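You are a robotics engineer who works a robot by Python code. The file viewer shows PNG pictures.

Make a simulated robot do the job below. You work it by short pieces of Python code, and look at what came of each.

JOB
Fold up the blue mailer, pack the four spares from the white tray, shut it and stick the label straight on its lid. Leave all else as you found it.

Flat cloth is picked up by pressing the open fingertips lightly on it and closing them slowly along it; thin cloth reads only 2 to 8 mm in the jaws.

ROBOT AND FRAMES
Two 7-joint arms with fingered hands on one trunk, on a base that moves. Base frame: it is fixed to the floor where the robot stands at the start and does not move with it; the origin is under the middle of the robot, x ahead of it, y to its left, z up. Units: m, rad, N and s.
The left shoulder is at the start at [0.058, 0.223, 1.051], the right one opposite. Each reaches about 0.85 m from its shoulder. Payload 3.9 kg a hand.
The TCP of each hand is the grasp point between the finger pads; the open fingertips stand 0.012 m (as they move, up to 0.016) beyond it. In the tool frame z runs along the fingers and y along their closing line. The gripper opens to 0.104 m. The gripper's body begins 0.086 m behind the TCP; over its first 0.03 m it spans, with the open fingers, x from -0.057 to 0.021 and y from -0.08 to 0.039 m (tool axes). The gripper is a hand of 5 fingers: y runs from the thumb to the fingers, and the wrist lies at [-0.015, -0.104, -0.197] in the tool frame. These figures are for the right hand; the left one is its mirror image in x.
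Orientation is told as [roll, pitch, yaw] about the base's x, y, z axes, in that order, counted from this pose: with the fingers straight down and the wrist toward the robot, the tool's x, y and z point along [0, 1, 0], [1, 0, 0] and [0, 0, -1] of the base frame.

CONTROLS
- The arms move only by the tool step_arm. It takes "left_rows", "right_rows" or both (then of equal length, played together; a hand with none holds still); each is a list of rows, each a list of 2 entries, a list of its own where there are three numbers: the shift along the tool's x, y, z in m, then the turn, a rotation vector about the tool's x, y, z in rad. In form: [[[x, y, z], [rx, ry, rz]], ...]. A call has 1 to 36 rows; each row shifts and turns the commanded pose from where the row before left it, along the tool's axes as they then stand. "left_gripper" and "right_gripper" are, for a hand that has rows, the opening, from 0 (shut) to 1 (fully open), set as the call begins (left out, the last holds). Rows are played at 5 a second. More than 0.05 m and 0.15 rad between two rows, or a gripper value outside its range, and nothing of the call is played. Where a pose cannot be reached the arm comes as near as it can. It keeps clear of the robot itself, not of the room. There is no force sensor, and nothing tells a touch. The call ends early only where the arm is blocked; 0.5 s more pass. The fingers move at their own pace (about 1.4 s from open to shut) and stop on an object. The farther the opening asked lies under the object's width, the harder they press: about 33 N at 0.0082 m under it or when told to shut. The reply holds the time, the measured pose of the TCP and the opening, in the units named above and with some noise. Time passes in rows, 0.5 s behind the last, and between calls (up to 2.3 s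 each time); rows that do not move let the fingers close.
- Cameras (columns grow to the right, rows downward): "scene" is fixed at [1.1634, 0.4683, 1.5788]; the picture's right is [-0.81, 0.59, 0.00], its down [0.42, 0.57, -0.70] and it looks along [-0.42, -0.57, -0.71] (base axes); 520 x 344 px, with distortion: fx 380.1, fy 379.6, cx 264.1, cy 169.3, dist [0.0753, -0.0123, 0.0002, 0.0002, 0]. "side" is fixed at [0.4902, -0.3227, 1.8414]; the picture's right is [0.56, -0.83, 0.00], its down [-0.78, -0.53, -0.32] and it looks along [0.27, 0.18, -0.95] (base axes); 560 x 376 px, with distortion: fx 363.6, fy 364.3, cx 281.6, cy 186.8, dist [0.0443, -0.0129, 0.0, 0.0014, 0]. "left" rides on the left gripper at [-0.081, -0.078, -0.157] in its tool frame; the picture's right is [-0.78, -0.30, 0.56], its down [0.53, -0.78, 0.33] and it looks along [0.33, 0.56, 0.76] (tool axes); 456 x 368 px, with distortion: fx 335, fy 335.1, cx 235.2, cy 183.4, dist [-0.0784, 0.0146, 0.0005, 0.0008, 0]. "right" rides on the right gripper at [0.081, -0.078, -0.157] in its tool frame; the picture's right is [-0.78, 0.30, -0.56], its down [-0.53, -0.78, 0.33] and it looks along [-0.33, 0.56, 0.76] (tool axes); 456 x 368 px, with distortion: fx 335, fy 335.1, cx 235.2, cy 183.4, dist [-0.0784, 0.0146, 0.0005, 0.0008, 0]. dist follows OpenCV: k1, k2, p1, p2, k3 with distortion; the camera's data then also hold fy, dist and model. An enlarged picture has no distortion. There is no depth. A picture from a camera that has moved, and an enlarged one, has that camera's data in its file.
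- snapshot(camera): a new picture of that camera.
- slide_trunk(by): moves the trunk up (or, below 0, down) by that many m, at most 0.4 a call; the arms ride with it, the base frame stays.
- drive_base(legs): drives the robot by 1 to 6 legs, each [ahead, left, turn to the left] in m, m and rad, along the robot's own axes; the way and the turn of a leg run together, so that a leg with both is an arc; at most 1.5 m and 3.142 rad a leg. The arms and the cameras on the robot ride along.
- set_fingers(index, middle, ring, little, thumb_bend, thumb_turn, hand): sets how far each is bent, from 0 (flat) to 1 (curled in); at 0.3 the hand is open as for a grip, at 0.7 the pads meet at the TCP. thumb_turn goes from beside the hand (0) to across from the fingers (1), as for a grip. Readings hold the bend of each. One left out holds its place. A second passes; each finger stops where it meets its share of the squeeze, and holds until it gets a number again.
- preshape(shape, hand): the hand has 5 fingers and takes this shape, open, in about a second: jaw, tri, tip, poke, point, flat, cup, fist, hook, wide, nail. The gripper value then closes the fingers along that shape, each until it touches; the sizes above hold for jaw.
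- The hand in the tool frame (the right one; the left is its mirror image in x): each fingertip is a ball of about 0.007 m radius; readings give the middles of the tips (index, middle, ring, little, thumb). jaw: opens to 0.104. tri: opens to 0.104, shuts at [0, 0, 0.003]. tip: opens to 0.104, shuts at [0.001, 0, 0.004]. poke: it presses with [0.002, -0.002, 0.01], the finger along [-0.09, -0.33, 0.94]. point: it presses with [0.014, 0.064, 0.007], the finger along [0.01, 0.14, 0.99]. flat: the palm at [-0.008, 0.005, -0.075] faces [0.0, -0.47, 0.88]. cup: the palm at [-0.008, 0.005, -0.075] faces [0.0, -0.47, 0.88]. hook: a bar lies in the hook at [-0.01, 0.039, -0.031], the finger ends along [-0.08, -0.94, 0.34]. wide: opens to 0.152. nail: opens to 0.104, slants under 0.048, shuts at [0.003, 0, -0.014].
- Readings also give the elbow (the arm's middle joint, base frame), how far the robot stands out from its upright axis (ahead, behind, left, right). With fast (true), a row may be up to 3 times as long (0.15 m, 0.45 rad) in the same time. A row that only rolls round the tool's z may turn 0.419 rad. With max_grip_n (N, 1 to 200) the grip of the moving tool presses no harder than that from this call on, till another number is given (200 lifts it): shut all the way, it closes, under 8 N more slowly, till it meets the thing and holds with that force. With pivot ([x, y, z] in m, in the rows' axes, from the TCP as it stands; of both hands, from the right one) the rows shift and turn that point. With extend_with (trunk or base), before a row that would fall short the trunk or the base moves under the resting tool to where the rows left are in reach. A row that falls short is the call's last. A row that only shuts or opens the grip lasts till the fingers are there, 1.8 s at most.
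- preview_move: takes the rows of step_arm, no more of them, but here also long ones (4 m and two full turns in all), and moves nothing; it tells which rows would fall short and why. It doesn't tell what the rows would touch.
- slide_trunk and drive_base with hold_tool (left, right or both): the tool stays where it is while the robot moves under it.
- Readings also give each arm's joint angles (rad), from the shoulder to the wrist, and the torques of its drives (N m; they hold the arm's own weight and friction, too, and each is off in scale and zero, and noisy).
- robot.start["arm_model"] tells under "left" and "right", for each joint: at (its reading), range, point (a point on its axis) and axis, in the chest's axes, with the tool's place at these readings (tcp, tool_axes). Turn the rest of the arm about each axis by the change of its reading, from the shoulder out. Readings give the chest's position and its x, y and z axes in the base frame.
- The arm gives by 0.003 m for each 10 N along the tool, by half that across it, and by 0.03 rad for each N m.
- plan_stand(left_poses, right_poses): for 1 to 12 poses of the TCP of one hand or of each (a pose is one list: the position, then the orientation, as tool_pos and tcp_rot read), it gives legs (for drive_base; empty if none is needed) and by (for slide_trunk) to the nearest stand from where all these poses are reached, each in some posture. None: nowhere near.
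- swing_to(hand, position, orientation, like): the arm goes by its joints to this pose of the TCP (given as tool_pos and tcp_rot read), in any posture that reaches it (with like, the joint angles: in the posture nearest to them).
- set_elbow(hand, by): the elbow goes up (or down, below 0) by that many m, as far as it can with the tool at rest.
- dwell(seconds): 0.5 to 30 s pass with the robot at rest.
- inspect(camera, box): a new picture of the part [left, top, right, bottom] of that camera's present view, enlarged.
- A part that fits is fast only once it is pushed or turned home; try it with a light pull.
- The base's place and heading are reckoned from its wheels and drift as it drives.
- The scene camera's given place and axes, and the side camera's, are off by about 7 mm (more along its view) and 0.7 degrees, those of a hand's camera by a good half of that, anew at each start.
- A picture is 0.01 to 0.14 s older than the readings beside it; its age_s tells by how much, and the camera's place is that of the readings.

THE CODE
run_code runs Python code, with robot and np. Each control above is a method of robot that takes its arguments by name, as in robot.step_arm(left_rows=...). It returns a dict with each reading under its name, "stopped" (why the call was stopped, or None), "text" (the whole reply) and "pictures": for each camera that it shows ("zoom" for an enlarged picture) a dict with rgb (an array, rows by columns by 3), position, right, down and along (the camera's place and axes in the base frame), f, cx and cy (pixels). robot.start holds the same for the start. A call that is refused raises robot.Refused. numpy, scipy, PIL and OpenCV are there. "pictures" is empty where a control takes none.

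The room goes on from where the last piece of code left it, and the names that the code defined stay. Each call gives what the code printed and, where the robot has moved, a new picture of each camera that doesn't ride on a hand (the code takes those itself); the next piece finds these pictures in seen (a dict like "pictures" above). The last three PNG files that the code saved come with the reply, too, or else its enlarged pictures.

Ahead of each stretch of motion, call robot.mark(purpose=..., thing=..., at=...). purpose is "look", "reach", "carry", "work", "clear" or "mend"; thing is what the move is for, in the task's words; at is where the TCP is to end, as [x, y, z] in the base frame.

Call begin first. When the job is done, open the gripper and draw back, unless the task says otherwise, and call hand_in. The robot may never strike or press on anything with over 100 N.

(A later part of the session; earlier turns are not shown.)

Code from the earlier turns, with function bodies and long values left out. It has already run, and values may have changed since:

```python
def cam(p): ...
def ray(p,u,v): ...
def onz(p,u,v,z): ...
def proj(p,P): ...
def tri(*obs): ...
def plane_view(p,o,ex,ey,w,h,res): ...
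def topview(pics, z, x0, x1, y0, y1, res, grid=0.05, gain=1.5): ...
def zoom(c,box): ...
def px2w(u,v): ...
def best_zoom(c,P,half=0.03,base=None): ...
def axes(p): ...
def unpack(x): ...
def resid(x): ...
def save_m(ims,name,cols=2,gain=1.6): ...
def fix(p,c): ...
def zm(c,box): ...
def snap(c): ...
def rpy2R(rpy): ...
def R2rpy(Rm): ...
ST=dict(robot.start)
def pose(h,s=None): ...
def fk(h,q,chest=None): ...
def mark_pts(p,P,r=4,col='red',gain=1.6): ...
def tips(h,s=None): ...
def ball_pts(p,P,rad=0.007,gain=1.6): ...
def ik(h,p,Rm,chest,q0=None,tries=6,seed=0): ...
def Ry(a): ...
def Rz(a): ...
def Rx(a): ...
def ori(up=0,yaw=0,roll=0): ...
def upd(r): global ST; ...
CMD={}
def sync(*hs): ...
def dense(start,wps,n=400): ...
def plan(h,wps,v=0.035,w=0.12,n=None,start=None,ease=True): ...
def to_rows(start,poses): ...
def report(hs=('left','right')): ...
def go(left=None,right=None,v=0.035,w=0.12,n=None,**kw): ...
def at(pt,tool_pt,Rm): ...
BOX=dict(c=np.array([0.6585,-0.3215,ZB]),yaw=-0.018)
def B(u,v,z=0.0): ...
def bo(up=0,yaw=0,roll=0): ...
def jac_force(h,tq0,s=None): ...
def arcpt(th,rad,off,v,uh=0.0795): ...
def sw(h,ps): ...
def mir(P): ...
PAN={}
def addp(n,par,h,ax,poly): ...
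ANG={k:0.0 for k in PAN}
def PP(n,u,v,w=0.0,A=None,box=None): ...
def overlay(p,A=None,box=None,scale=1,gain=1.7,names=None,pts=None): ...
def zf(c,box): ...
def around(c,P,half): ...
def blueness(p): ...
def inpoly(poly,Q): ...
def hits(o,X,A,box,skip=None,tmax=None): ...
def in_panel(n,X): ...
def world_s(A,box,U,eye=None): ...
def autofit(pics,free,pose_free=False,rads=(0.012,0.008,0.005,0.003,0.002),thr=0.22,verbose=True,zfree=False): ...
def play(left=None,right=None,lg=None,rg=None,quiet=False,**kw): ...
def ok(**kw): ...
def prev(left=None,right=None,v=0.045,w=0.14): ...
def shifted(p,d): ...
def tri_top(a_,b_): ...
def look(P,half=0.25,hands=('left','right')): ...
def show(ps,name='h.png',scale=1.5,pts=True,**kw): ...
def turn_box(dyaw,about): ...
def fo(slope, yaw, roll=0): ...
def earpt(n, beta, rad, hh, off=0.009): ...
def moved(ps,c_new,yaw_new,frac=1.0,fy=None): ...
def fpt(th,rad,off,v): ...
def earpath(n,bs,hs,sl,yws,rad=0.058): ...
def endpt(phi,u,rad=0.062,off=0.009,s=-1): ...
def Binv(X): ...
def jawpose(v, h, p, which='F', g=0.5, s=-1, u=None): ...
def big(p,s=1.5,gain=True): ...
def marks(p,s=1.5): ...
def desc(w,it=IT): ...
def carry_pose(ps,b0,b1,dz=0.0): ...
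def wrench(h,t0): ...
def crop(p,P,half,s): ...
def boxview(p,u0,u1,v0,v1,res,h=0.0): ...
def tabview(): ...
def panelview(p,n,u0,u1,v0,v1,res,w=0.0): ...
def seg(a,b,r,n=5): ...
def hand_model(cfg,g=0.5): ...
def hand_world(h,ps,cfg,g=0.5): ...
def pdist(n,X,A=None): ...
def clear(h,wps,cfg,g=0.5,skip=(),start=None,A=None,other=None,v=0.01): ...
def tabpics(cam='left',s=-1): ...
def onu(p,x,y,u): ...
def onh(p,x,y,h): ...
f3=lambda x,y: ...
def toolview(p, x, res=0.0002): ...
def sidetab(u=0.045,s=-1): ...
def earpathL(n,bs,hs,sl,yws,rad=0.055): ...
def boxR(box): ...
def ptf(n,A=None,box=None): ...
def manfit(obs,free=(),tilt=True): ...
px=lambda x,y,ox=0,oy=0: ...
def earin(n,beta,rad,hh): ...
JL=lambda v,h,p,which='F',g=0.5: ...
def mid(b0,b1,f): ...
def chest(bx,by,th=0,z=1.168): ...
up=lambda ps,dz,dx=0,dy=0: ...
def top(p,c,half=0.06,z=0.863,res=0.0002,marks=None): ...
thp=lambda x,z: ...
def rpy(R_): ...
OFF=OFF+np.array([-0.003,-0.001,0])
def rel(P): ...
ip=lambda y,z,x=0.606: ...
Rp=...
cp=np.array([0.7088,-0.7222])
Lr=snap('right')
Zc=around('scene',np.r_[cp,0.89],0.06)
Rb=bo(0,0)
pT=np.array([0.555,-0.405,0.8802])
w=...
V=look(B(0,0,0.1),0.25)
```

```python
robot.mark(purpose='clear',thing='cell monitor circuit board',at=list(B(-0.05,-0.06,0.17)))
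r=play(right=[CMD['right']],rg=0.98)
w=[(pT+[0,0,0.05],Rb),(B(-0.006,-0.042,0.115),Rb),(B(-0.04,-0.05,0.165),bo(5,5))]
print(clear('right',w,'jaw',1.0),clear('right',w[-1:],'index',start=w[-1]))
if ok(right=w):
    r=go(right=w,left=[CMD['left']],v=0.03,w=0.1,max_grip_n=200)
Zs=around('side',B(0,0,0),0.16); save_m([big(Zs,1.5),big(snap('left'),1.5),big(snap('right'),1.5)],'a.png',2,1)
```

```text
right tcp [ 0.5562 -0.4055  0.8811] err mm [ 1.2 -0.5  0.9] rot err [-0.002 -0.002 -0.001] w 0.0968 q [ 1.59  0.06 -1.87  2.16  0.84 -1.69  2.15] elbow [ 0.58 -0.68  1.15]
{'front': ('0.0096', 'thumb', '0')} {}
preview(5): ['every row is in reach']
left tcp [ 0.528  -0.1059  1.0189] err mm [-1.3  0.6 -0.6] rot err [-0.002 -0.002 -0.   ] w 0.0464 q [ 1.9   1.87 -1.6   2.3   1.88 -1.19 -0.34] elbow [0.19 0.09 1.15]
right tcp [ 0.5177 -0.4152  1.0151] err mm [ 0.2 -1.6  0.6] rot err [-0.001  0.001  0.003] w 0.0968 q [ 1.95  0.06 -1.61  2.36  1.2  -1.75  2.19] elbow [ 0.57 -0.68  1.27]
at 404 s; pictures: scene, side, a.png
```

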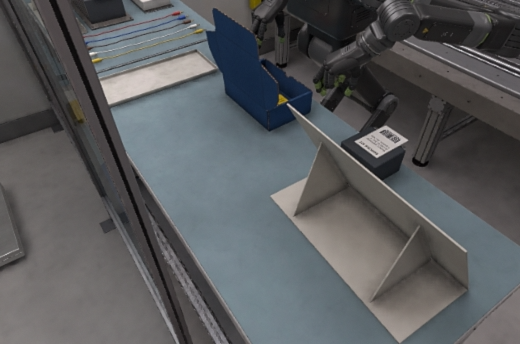

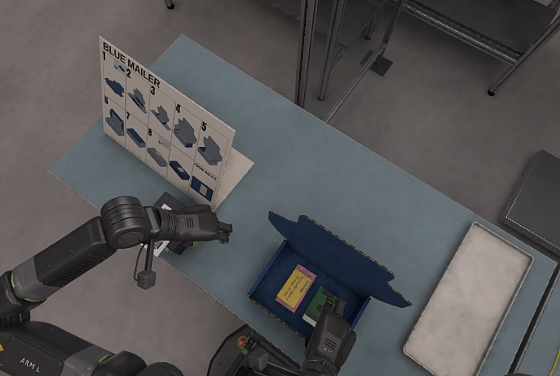

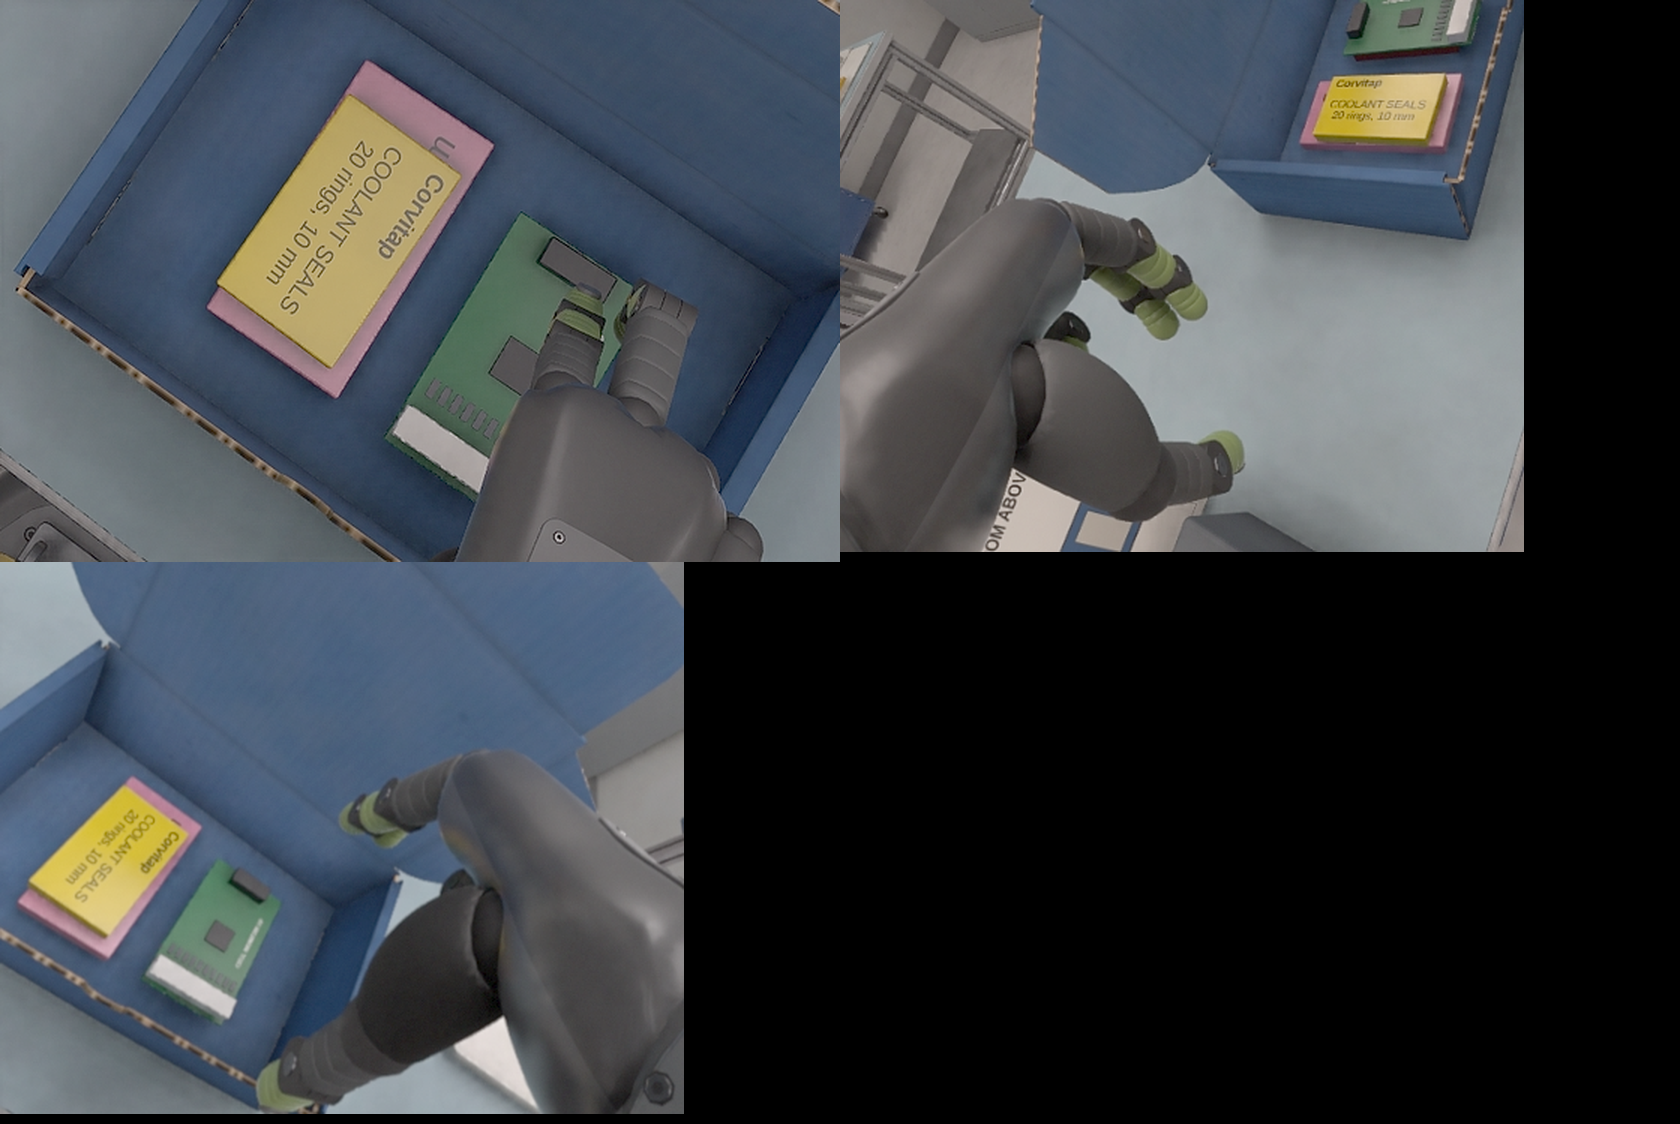

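```python
IT=np.array([0.012,0.099,-0.0215]); ITL=IT*[-1,1,1]; IT2=np.array([0.013,0.102,-0.032])
AXF=np.array([0,0.747,0.664]); NPF=np.array([0,-0.664,0.747])
def AA(phi=None,**kw):
    A=dict(ANG); A.update(kw)
    if phi is not None: A['lid']=180-A['back']-phi
    return A
def tuckpose(th,phi,slope=14,head=10,ell=0.014,v=-0.02,gap=0.0,tip=IT2):
    A=AA(phi,tuck=th); R_=fo(slope,head); E=PP('tuck',0.378,v,-0.001,A)
    return at(E+ell*(R_@AXF)-(0.008+gap)*(R_@NPF),tip,R_)
def flappose(s_,th,phi,slope=25,head=28,roll=90,sl=0.11,ell=0.018,dd=0.048,gap=0.0,tip=IT2):
    n='dL' if s_>0 else 'dR'; A=AA(phi,dL=th,dR=th); R_=fo(slope,-s_*head,-s_*roll); tp=tip*[-s_,1,1]
    E=PP(n,0.1555+sl,s_*0.178,-0.001,A); c1=E+ell*(R_@AXF)-(0.0085+gap)*(R_@NPF)
    c2=PP(n,0.1555+sl,s_*(0.112+dd),-0.002-0.0075-gap,A)
    f=np.clip((th-45)/25,0,1)
    return at(c1*(1-f)+c2*f,tp,R_)
def clr(h,ps,A,skipn=('tip','index')):
    X,rr,Nn=hand_world(h,ps,'index'); out={}
    for n in PAN:
        d=pdist(n,X,A)-rr-0.001
        if n in('dL','dR'): d=np.where(np.isin(Nn,skipn),1,d)
        j=d.argmin()
        if d[j]<0.02: out[n]=(round(float(d[j]),3),str(Nn[j]))
    return out
seq=[(2,94),(25,90),(50,86),(75,80),(91,74),(91,60),(91,45),(91,32)]
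for kw in[dict(),dict(slope=35,head=33),dict(slope=30,head=33,roll=70)]:
    print(kw)
    for th,phi in seq:
        ps=flappose(-1,th,phi,**kw); A=AA(phi,dL=th,dR=th,tuck=58)
        print('  ',th,phi,Binv(ps[0]+ps[1]@IT2).round(3),'wrist',(ps[0]+ps[1]@[-0.015,-0.104,-0.197]).round(2),clr('right',ps,A))
for th in(1,30,60,95):
    ps=tuckpose(th,95); print(th,Binv(ps[0]+ps[1]@IT2).round(3),'wrist',(ps[0]+ps[1]@[-0.015,-0.104,-0.197]).round(2),clr('right',ps,AA(95,tuck=th)))
```

```text
{}
   2 94 [ 0.109 -0.178  0.178] wrist [ 0.44 -0.65  1.11] {}
   25 90 [ 0.076 -0.172  0.179] wrist [ 0.41 -0.64  1.11] {}
   50 86 [ 0.046 -0.154  0.177] wrist [ 0.38 -0.63  1.11] {}
   75 80 [ 0.022 -0.134  0.177] wrist [ 0.35 -0.6   1.11] {}
   91 74 [ 0.008 -0.121  0.169] wrist [ 0.34 -0.59  1.1 ] {}
   91 60 [-0.012 -0.121  0.147] wrist [ 0.32 -0.59  1.08] {}
   91 45 [-0.027 -0.121  0.12 ] wrist [ 0.3  -0.59  1.06] {}
   91 32 [-0.034 -0.121  0.094] wrist [ 0.3  -0.59  1.03] {'feR': (0.013, 'tip'), 'outR': (0.012, 'tip'), 'brR': (0.009, 'tip'), 'inR': (0.009, 'tip')}
{'slope': 35, 'head': 33}
   2 94 [ 0.108 -0.177  0.176] wrist [ 0.46 -0.66  1.15] {}
   25 90 [ 0.075 -0.171  0.176] wrist [ 0.43 -0.65  1.15] {}
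   50 86 [ 0.045 -0.153  0.175] wrist [ 0.4  -0.63  1.15] {}
   75 80 [ 0.022 -0.134  0.177] wrist [ 0.38 -0.61  1.15] {}
   91 74 [ 0.008 -0.121  0.169] wrist [ 0.36 -0.6   1.15] {}
   91 60 [-0.012 -0.121  0.147] wrist [ 0.34 -0.6   1.13] {}
   91 45 [-0.027 -0.121  0.12 ] wrist [ 0.33 -0.6   1.1 ] {}
   91 32 [-0.034 -0.121  0.094] wrist [ 0.32 -0.6   1.07] {'tuck': (0.015, 'curl'), 'feR': (0.012, 'tip'), 'outR': (0.012, 'tip'), 'brR': (0.008, 'tip'), 'inR': (0.008, 'tip')}
{'slope': 30, 'head': 33, 'roll': 70}
   2 94 [ 0.11  -0.175  0.18 ] wrist [ 0.46 -0.67  1.13] {}
   25 90 [ 0.076 -0.169  0.18 ] wrist [ 0.43 -0.66  1.14] {}
   50 86 [ 0.046 -0.152  0.178] wrist [ 0.4  -0.65  1.13] {}
   75 80 [ 0.022 -0.134  0.177] wrist [ 0.37 -0.63  1.13] {}
   91 74 [ 0.008 -0.121  0.169] wrist [ 0.36 -0.62  1.12] {}
   91 60 [-0.012 -0.121  0.147] wrist [ 0.34 -0.62  1.1 ] {}
   91 45 [-0.027 -0.121  0.12 ] wrist [ 0.32 -0.62  1.08] {}
   91 32 [-0.034 -0.121  0.094] wrist [ 0.32 -0.62  1.05] {'feR': (0.009, 'tip'), 'outR': (0.009, 'tip'), 'brR': (0.005, 'tip'), 'inR': (0.005, 'tip')}
1 [ 0.119 -0.017  0.302] wrist [ 0.43 -0.45  1.21] {'tuck': (-0.005, 'tip')}
30 [ 0.086 -0.017  0.296] wrist [ 0.39 -0.45  1.2 ] {'tuck': (-0.005, 'tip')}
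60 [ 0.058 -0.017  0.274] wrist [ 0.37 -0.45  1.18] {'tuck': (-0.005, 'tip')}
95 [ 0.045 -0.017  0.235] wrist [ 0.35 -0.45  1.14] {'tuck': (-0.006, 'tip')}
at 404 s; pictures: none, as the robot has not moved
```

```python
FK=dict(slope=32,head=31,roll=85)
PO={'t0':tuckpose(1,95),'t95':tuckpose(95,95),'f0':flappose(-1,2,94,**FK),'f1':flappose(-1,91,74,**FK),'f2':flappose(-1,91,32,**FK),
    'push':at(B(-0.07,-0.01,0.12),IT2,fo(35,25,20))}
for st in [(-0.06,-0.355,0,1.168),(-0.02,-0.355,0,1.168),(-0.06,-0.355,0,1.26)]:
    ch=chest(*st); out=[]
    for k,(p,R_) in PO.items():
        q,e,m,el=ik('right',np.array(p),R_,ch,tries=4); out.append('%s e%.0f m%.2f'%(k,e*1000,m))
        if st[0]==-0.06 and st[3]<1.2: print(k,q.round(2),el.round(2))
    print(st,out)
```

```text
t0 [ 1.48  0.44 -1.25  1.55  0.54 -1.12  0.99] [ 0.27 -0.7   1.13]
t95 [ 1.29  0.54 -1.26  1.86  0.34 -1.25  1.15] [ 0.24 -0.73  1.08]
f0 [ 1.11  0.72 -0.82  1.45  1.42 -0.92  1.29] [ 0.19 -0.78  1.06]
f1 [ 0.99  0.84 -0.87  1.93  1.14 -0.89  1.74] [ 0.16 -0.81  1.04]
f2 [ 0.63  0.81 -0.69  2.04  0.96 -0.86  1.69] [ 0.11 -0.81  0.98]
push [ 1.21  0.72 -1.32  2.12  0.73 -1.19  1.31] [ 0.21 -0.78  1.07]
(-0.06, -0.355, 0, 1.168) ['t0 e0 m0.84', 't95 e0 m0.65', 'f0 e0 m1.06', 'f1 e0 m0.58', 'f2 e0 m0.48', 'push e0 m0.39']
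(-0.02, -0.355, 0, 1.168) ['t0 e0 m0.79', 't95 e0 m0.50', 'f0 e0 m0.87', 'f1 e0 m0.43', 'f2 e0 m0.33', 'push e0 m0.25']
(-0.06, -0.355, 0, 1.26) ['t0 e0 m0.82', 't95 e0 m0.72', 'f0 e0 m1.08', 'f1 e0 m0.66', 'f2 e0 m0.62', 'push e0 m0.50']
at 404 s; pictures: none, as the robot has not moved
```

```python
robot.mark(purpose='reach',thing='blue mailer: tuck flap of the lid',at=list(tuckpose(1,95)[0]))
for h in('right','left'): r=upd(robot.set_fingers(index=0,middle=1,ring=1,little=1,thumb_bend=0,thumb_turn=0,hand=h))
r=upd(robot.drive_base(legs=[[-0.288,0.094,0.0]])); print(r['stopped'],ST['robot x, y, heading'],ST['chest position']); sync(); report()
print(np.round(ST['right_fingertips'],4),np.round(ST['left_fingertips'],4))
V=look(B(0,0,0.13),0.27); show(V)
```

```text
None [-0.0534, -0.3578, -0.021] [-0.0722, -0.3558, 1.1685]
left tcp [ 0.2382 -0.01    1.0188] err mm [0. 0. 0.] rot err [0. 0. 0.] w 0.1679 q [ 1.9   1.87 -1.6   2.3   1.88 -1.19 -0.34] elbow [-0.1   0.19  1.15]
right tcp [ 0.2275 -0.3174  1.0148] err mm [0. 0. 0.] rot err [0. 0. 0.] w 0.1679 q [ 1.95  0.06 -1.61  2.36  1.2  -1.75  2.19] elbow [ 0.28 -0.59  1.27]
[[ 0.0112  0.0962 -0.0247]
 [-0.0091 -0.0062 -0.0587]
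 [-0.0257 -0.0098 -0.0631]
 [-0.0359 -0.0089 -0.0678]
 [ 0.107  -0.0462 -0.09  ]] [[-0.0119  0.0966 -0.024 ]
 [ 0.0103 -0.0069 -0.058 ]
 [ 0.0247 -0.0107 -0.062 ]
 [ 0.0359 -0.0095 -0.0673]
 [-0.107  -0.0458 -0.0903]]
at 410 s; pictures: scene, side, h.png
```

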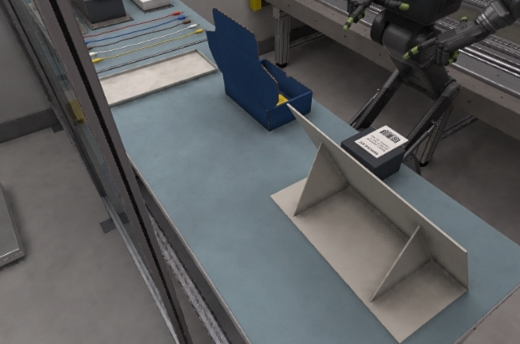

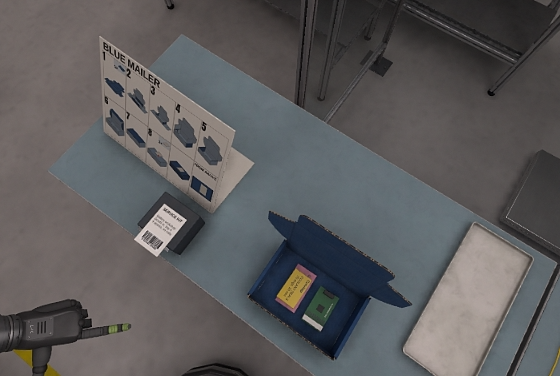

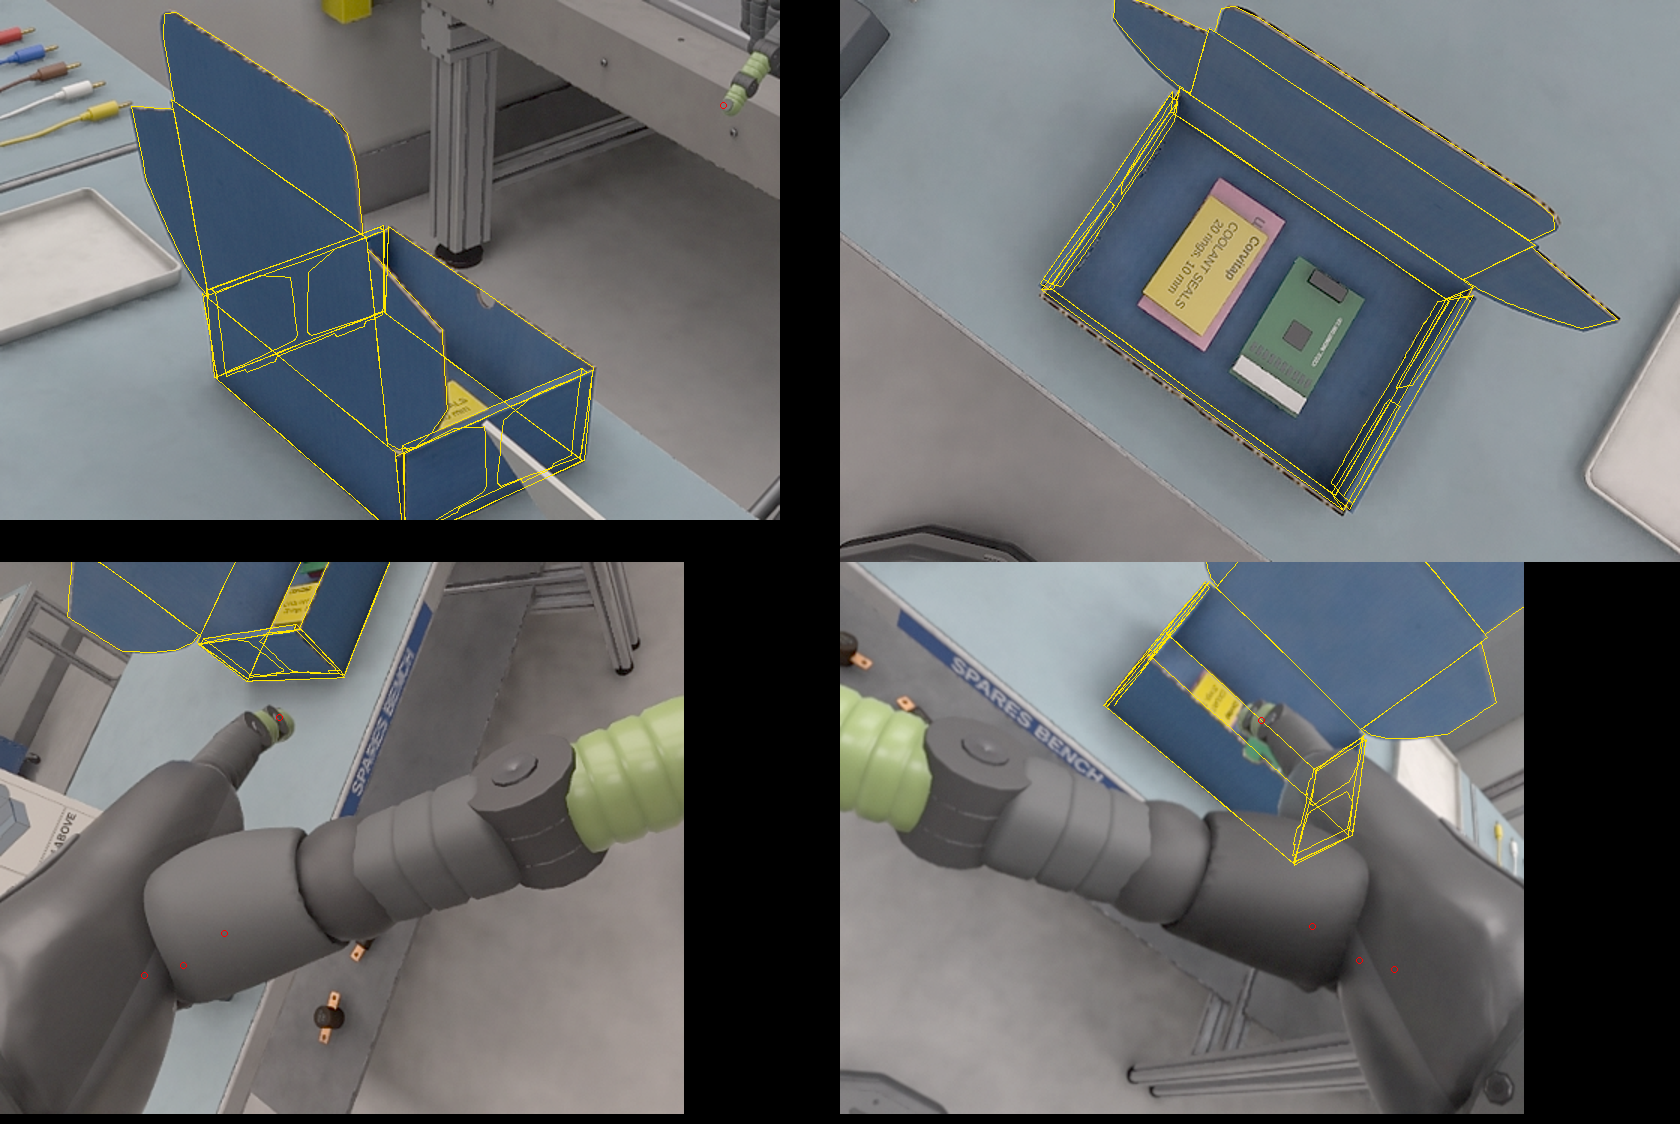

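```python
IT=np.array([0.0115,0.0965,-0.0243]); ITL=IT*[-1,1,1]
hr=tuckpose(1,95,gap=0.018,tip=IT); hl=flappose(1,2,95,gap=0.025,tip=IT,**FK)
wr=[at(B(-0.06,0.0,0.26),IT,fo(28,8)),at(B(0.04,-0.015,0.325),IT,fo(16,10)),hr]
wl=[at(B(-0.06,0.24,0.18),ITL,fo(38,-38,-50)),hl]
print(clear('right',wr,'index'),clear('left',wl,'index'))
if ok(left=wl,right=wr): r=go(left=wl,right=wr,v=0.04,w=0.13)
V=look(B(0.03,0,0.17),0.27); show(V)
ims=[]
for h in('left','right'):
    T=tips(h)[0]
    for c in('scene','side'): ims.append(crop(around(c,T,0.03),T,40,5)[0])
save_m(ims,'a.png',4,1)
```

```text
{} {}
preview(14): ['every row is in reach']
left tcp [ 0.5942 -0.2048  1.0408] err mm [ 1.8  0.6 -1.8] rot err [ 0.003 -0.005 -0.005] w 0.1679 q [ 1.68  0.84 -1.74  1.36  2.1  -0.52  1.05] elbow [0.21 0.09 1.18]
right tcp [ 0.6087 -0.4045  1.1047] err mm [-0.8  0.6  1.1] rot err [0.001 0.003 0.004] w 0.1679 q [ 1.88  0.43 -1.74  1.51  0.78 -0.93  1.26] elbow [ 0.26 -0.7   1.24]
at 414 s; pictures: scene, side, h.png, a.png
```

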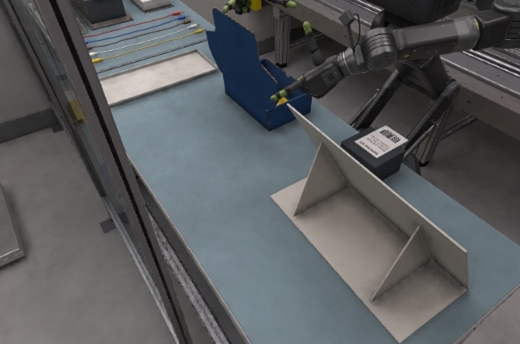

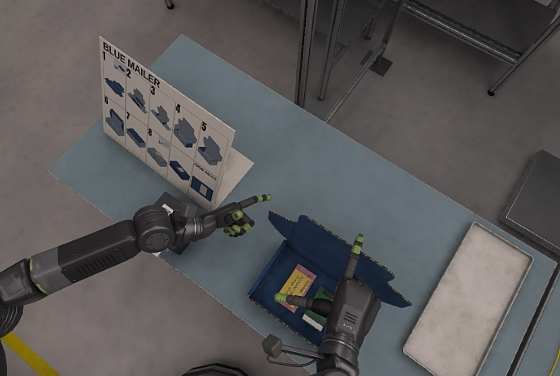

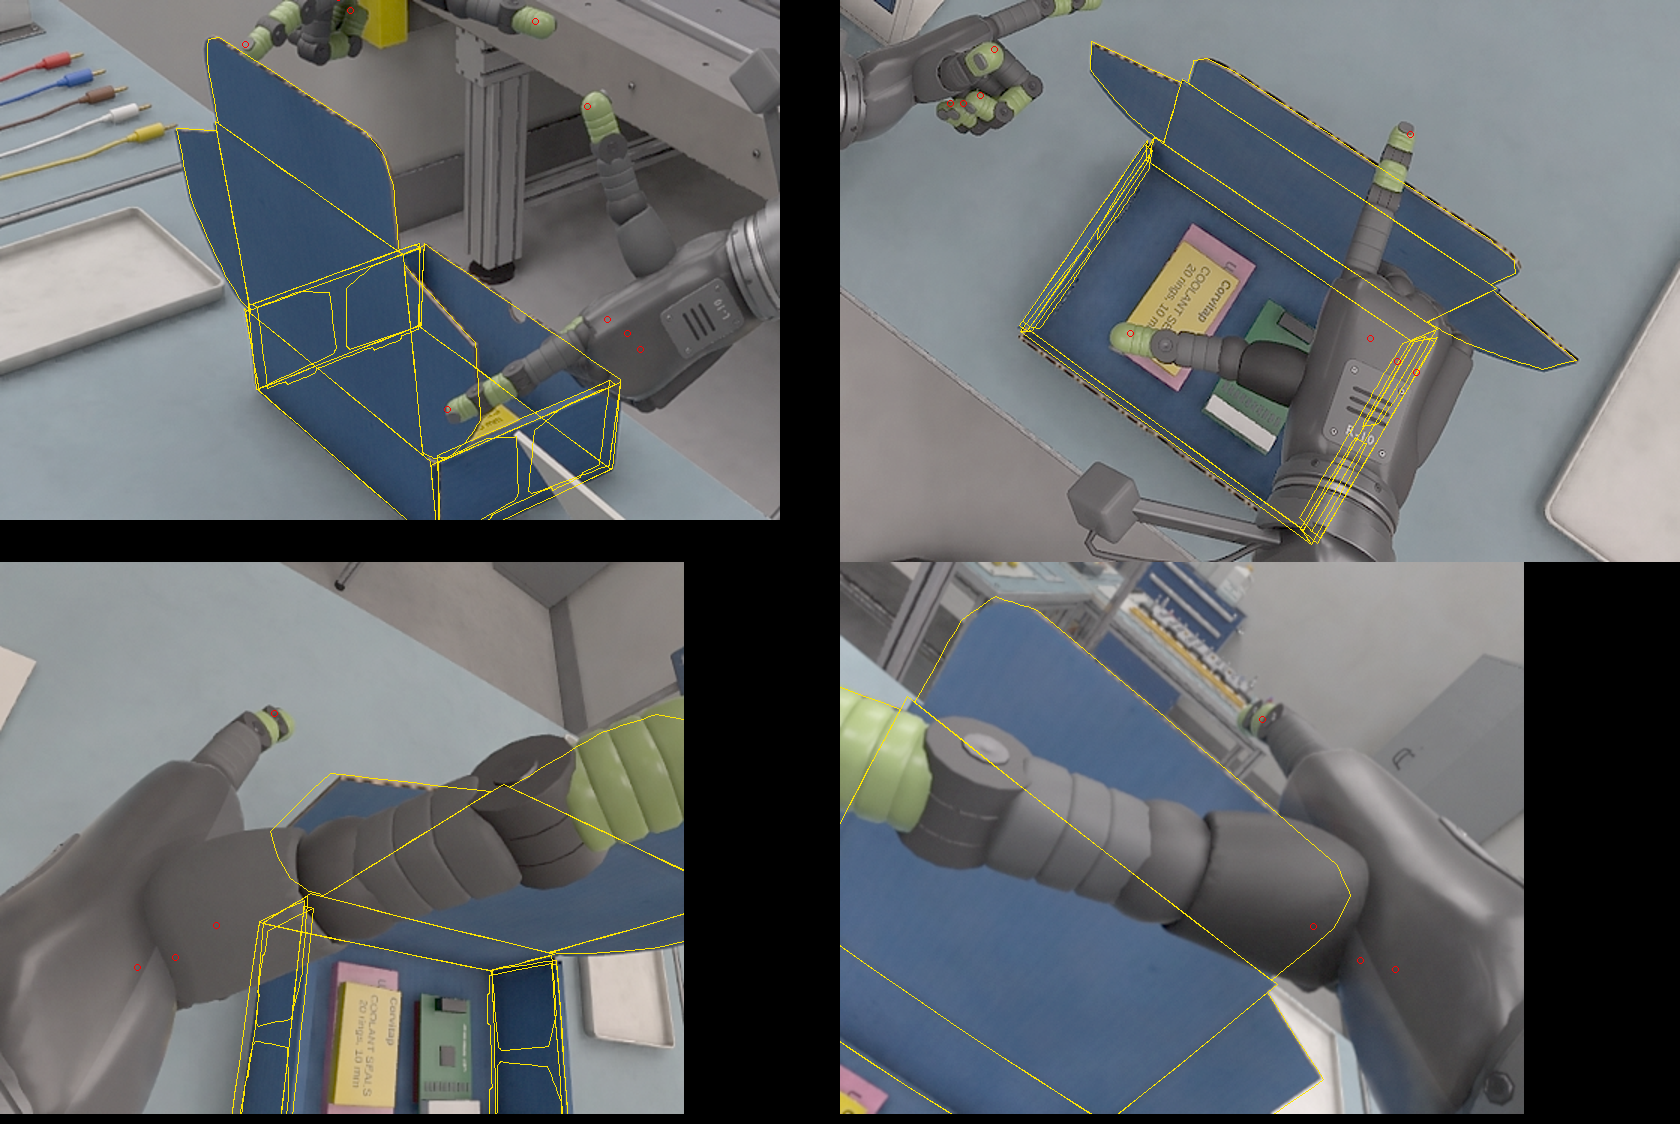

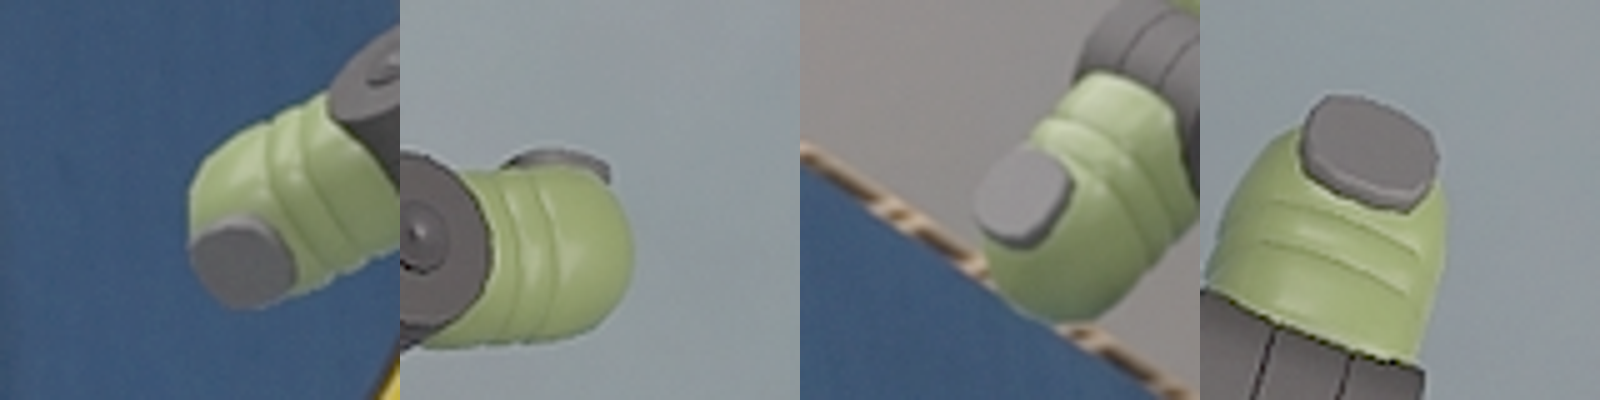

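```python
obs={'left':((262,218),(155,255)),'right':((263,245),(148,212))}; ds=[]
for h in obs:
    T=tips(h)[0]; oo=[]
    for c,(x,y) in zip(('scene','side'),obs[h]):
        p=around(c,T,0.03); _,(x0,y0)=crop(p,T,40,5); oo.append((p,x0+(x+.5)/5-.5,y0+(y+.5)/5-.5))
    X,res=tri(*oo); print(h,(T-X).round(4),res); ds.append(T-X)
bsave=dict(BOX); asave=dict(ANG)
Vh=[snap('left'),snap('right')]; autofit(Vh,[],True); print('hand cams only: shift',(BOX['c']-bsave['c']).round(4)); BOX.update(bsave)
Vf=[around('scene',B(0.03,0,0.15),0.27),around('side',B(0.03,0,0.15),0.27)]; autofit(Vf,['front','back','lid','tuck','dL','dR'],True); print('fixed only',(BOX['c']-bsave['c']).round(4))
```

```text
left [ 0.005  -0.0016  0.0025] [0.0, 0.0]
right [ 0.0024 -0.0032  0.0029] [0.001, 0.001]
fit {} box [ 0.5566 -0.3695  0.8495] 0.0039 n [56, 21] med mm 0.57
hand cams only: shift [-0.0012 -0.0056  0.    ]
fit {'front': (88.4, 17), 'back': (86.3, 39), 'lid': (-3.0, 1), 'tuck': (7.5, 47), 'dL': (5.4, 29), 'dR': (0.7, 34)} box [ 0.5583 -0.3638  0.8495] -0.0065 n [165, 91] med mm 0.21
fixed only [0.0004 0.0001 0.    ]
at 414 s; pictures: 1154_zoom.png, 1157_zoom.png, 1158_zoom.png
```

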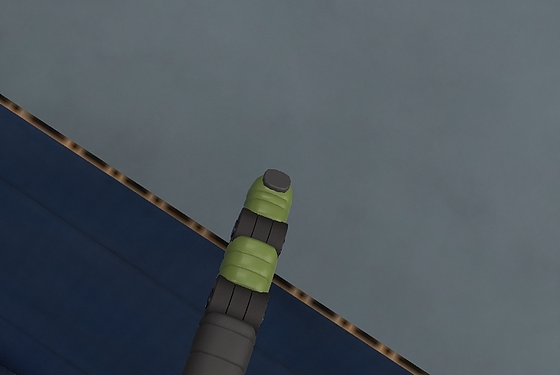

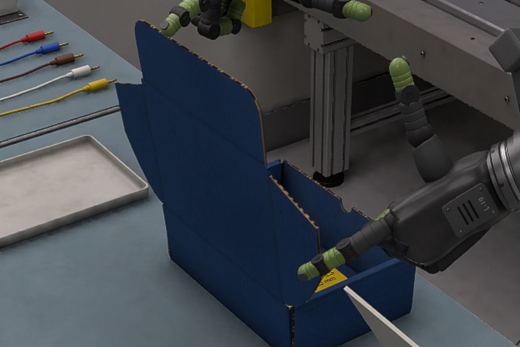

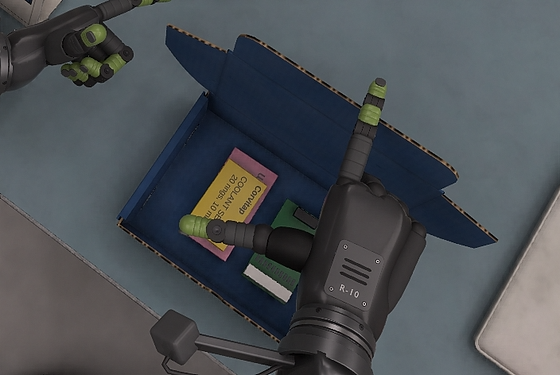

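```python
sh=np.array([0.0015,-0.004,0]); OFF=OFF+sh; BOX['c']=BOX['c']+sh; BOX['yaw']=-0.003
PH0=180-ANG['back']-ANG['lid']; print(PH0)
DZ=np.array([0,0,0.002])
tp=lambda th,gap=-0.003,phi=None,**k:(lambda ps:(ps[0]+DZ,ps[1]))(tuckpose(th,PH0 if phi is None else phi,gap=gap,**k))
w=[tp(7.5,0.012),tp(8,0.002)]+[tp(t) for t in(14,22,30,40,50)]
robot.mark(purpose='work',thing='blue mailer: fold the tuck flap in',at=list(tp(97)[0]))
t0=np.array(ST['right_joint torques'])
if ok(right=w): r=go(right=w,v=0.009)
print(np.round(ST['right_fingertips'][0],4),Binv(tips('right')[0]).round(4))
ANG['tuck']=45
V=look(B(0.03,0,0.17),0.27); autofit(V,['back','lid','tuck'],False,rads=(0.02,0.012,0.008,0.005,0.003)); show(V)
```

```text
96.69456211898508
preview(2): ['every row is in reach']
right tcp [ 0.5558 -0.4094  1.0713] err mm [-1.5  1.9 13.4] rot err [ 0.016 -0.042 -0.001] w 0.1698 q [ 1.82  0.53 -1.75  1.78  0.57 -1.04  1.47] elbow [ 0.25 -0.73  1.22]
[ 0.012   0.102  -0.0319] [ 0.0661 -0.0178  0.2999]
fit {'back': (85.8, 44), 'lid': (11.1, 3), 'tuck': (2.0, 41)} box [ 0.5598 -0.3678  0.8495] -0.003 n [173, 49, 47, 25] med mm 0.64
at 416 s; pictures: scene, side, h.png
```

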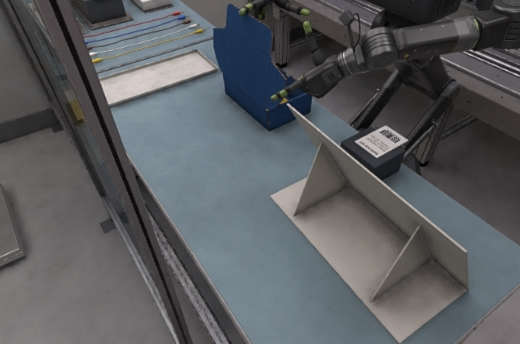

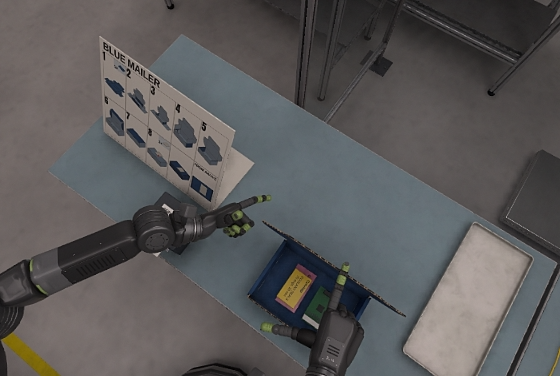

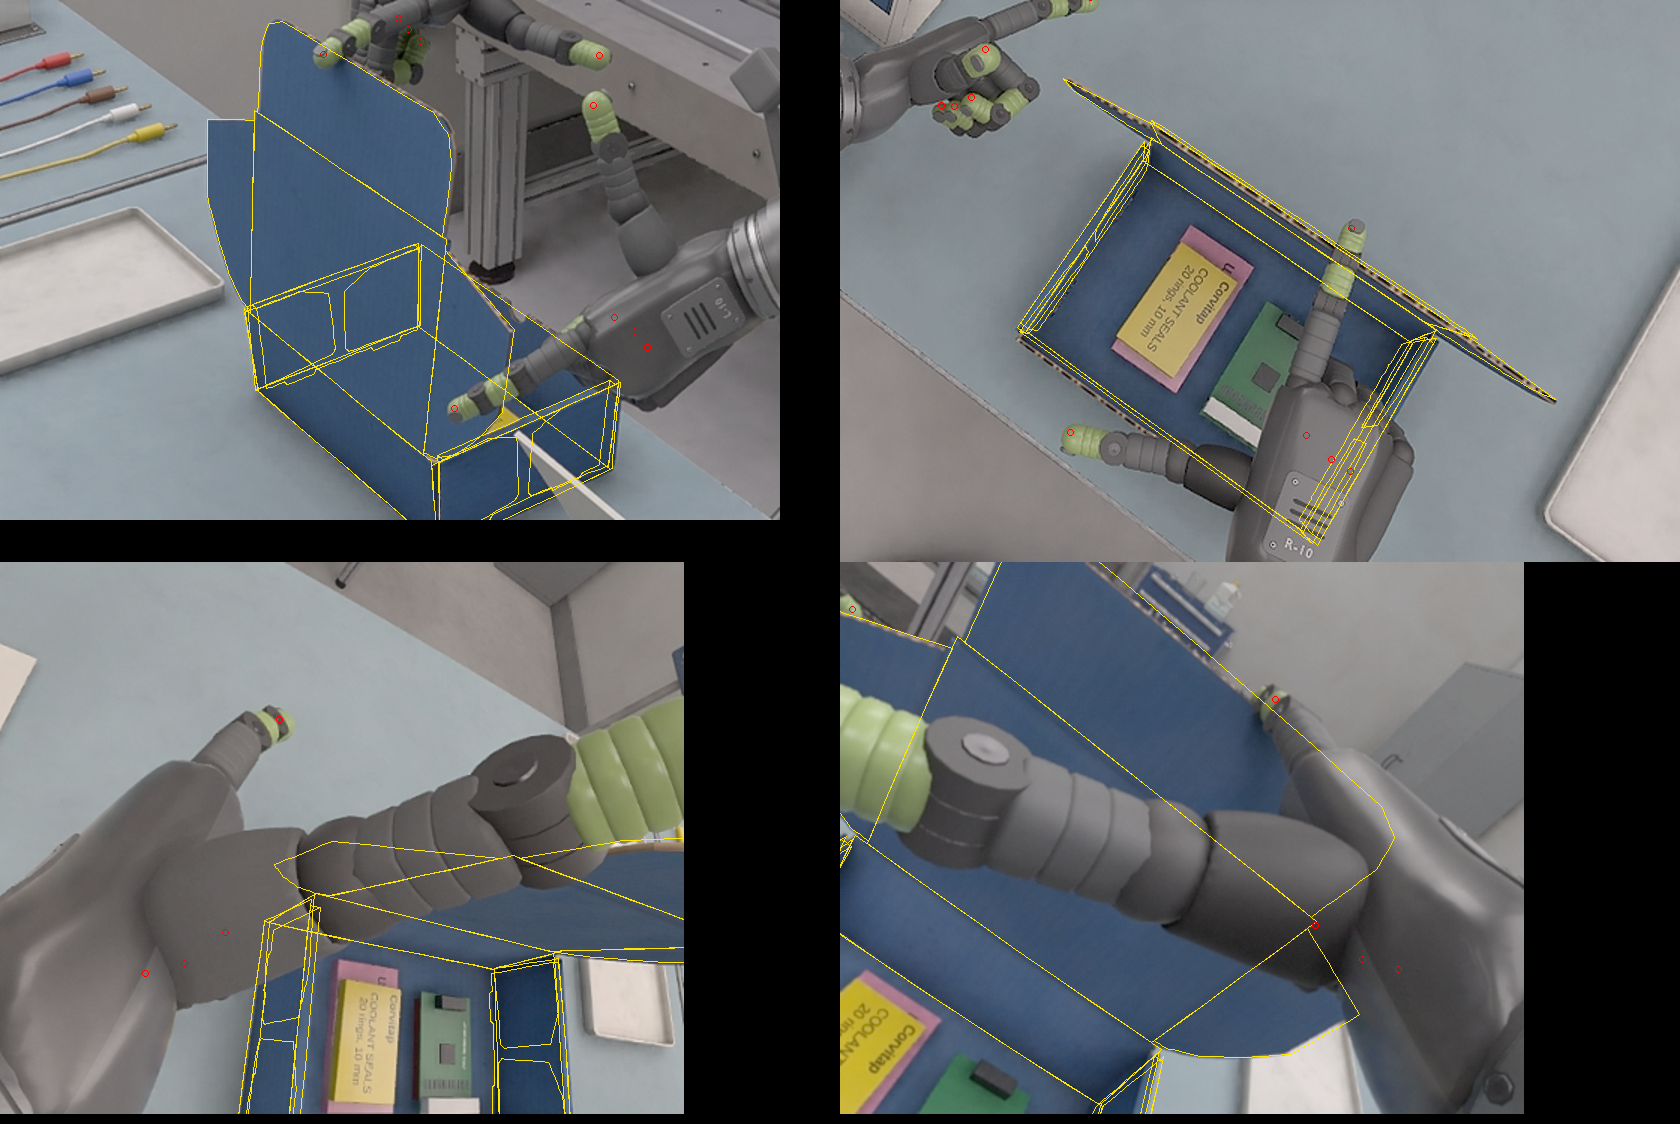

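```python
print(wrench('right',t0).round(1))
Z1=around('side',PP('lid',0.31,0.11),0.05); Z2=around('side',PP('lid',0.31,-0.11),0.05); Z3=around('scene',PP('lid',0.31,0.11),0.07); Z4=around('scene',PP('lid',0.31,-0.11),0.07)
autofit([Z1,Z2,Z3,Z4]+V,['back','lid','tuck','dL','dR'],False,rads=(0.005,0.003,0.002))
show([Z1,Z2,Z3,Z4])
```

```text
[ -0.2   1.  -20.4]
fit {'back': (85.9, 46), 'lid': (11.2, 4), 'tuck': (1.5, 76), 'dL': (0.5, 26), 'dR': (0.2, 52)} box [ 0.5598 -0.3678  0.8495] -0.003 n [13, 2, 30, 45, 173, 48, 44, 17] med mm 0.54
at 416 s; pictures: h.png
```

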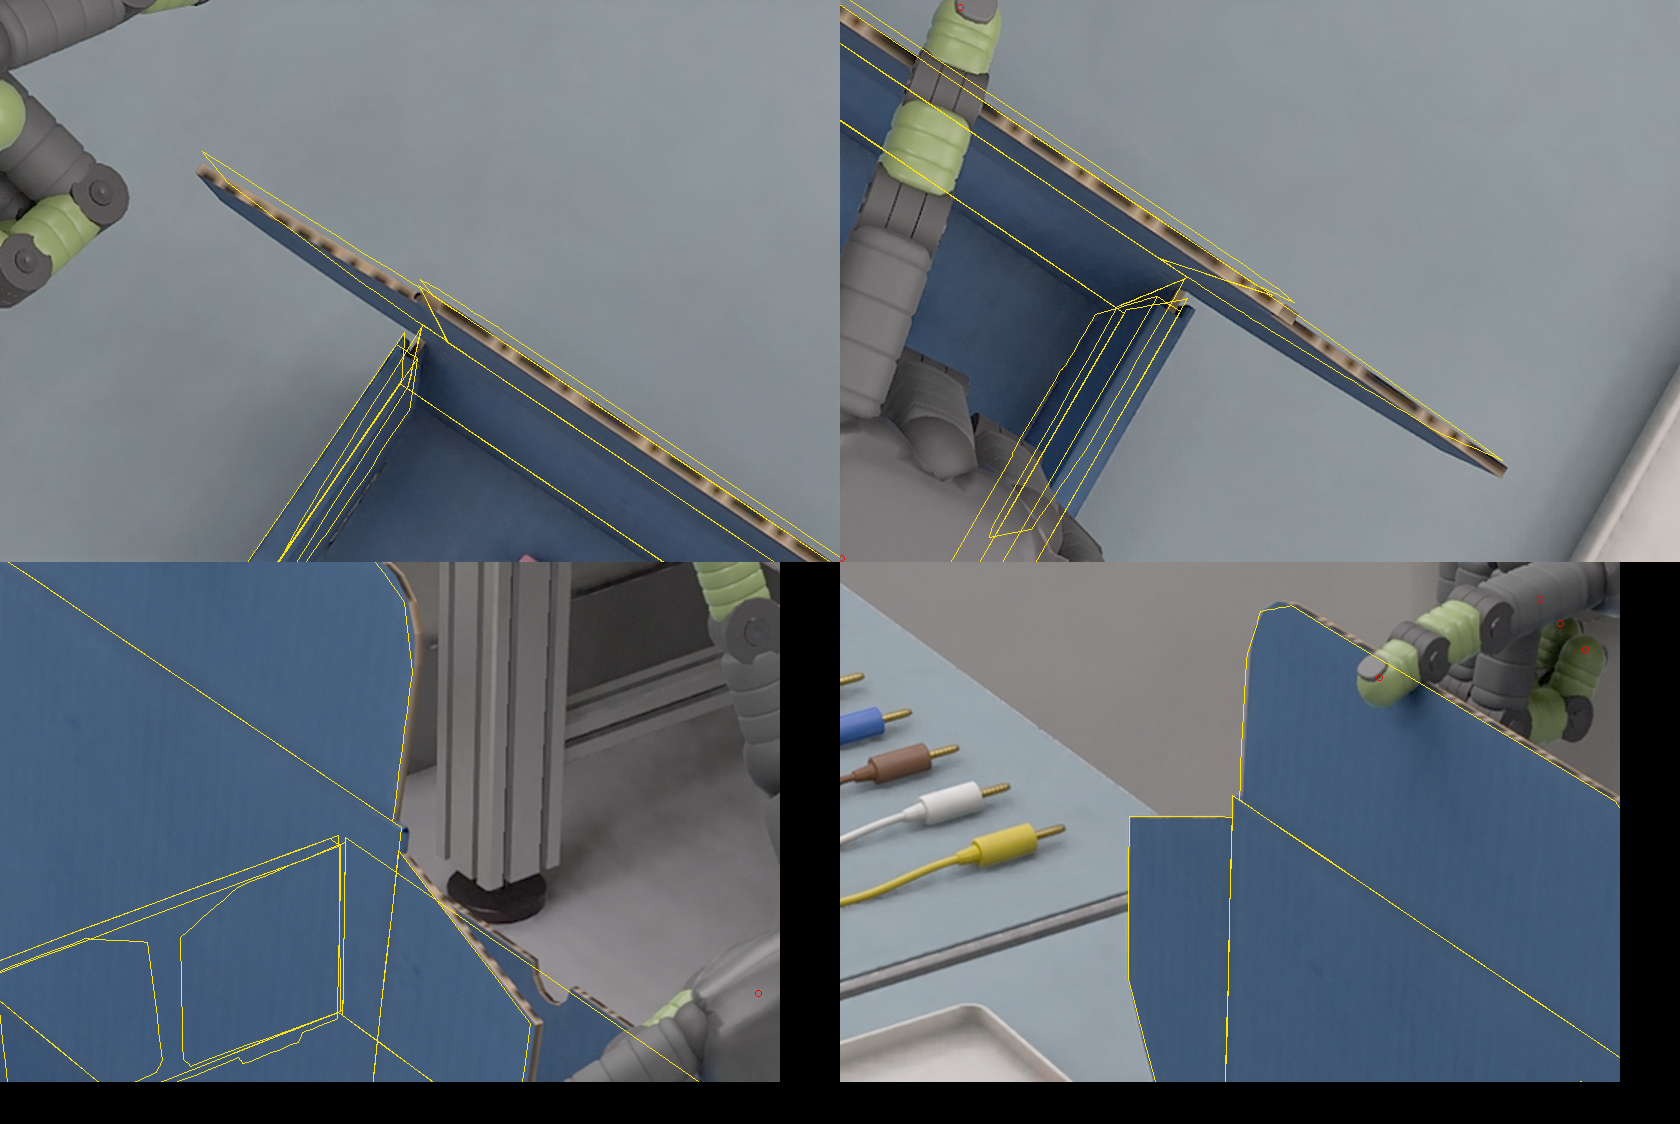

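```python
ANG['tuck']=2; PH1=180-ANG['back']-ANG['lid']; print(PH1)
Rs=fo(22,-33,-85)
sup=lambda gap,phi=PH1,v=0.092:at(PP('lid',0.1555+0.122,v,0.009+gap,AA(phi)),ITL,Rs)
p0=CMD['left'][0]+CMD['left'][1]@ITL
wl=[at(B(0.05,0.235,0.195),ITL,fo(28,-32,-85)),at(B(0.025,0.19,0.2),ITL,Rs),sup(0.022,v=0.115),sup(0.0)]
wr=[tp(2,-0.001,PH1)]
print(Binv(p0).round(3),(wr[0][0]-CMD['right'][0]).round(4))
print(clear('left',wl,'index',other=hand_world('right',wr[0],'index')))
for th in(50,100): print(th,clear('left',wl[-1:],'index',start=wl[-1],A=AA(PH1,tuck=th),other=hand_world('right',tp(th,phi=PH1),'index')))
print(ok(left=wl,right=wr))
```

```text
82.89238543884947
[0.123 0.201 0.179] [0.     0.0001 0.0189]
{'lid': ('0.001', 'tip', '24')}
50 {'lid': ('0.001', 'tip', '0')}
100 {'lid': ('0.001', 'tip', '0'), 'tuck': ('-0.0015', 'index', '0')}
preview(8): ['every row is in reach']
True
at 416 s; pictures: scene, side
```

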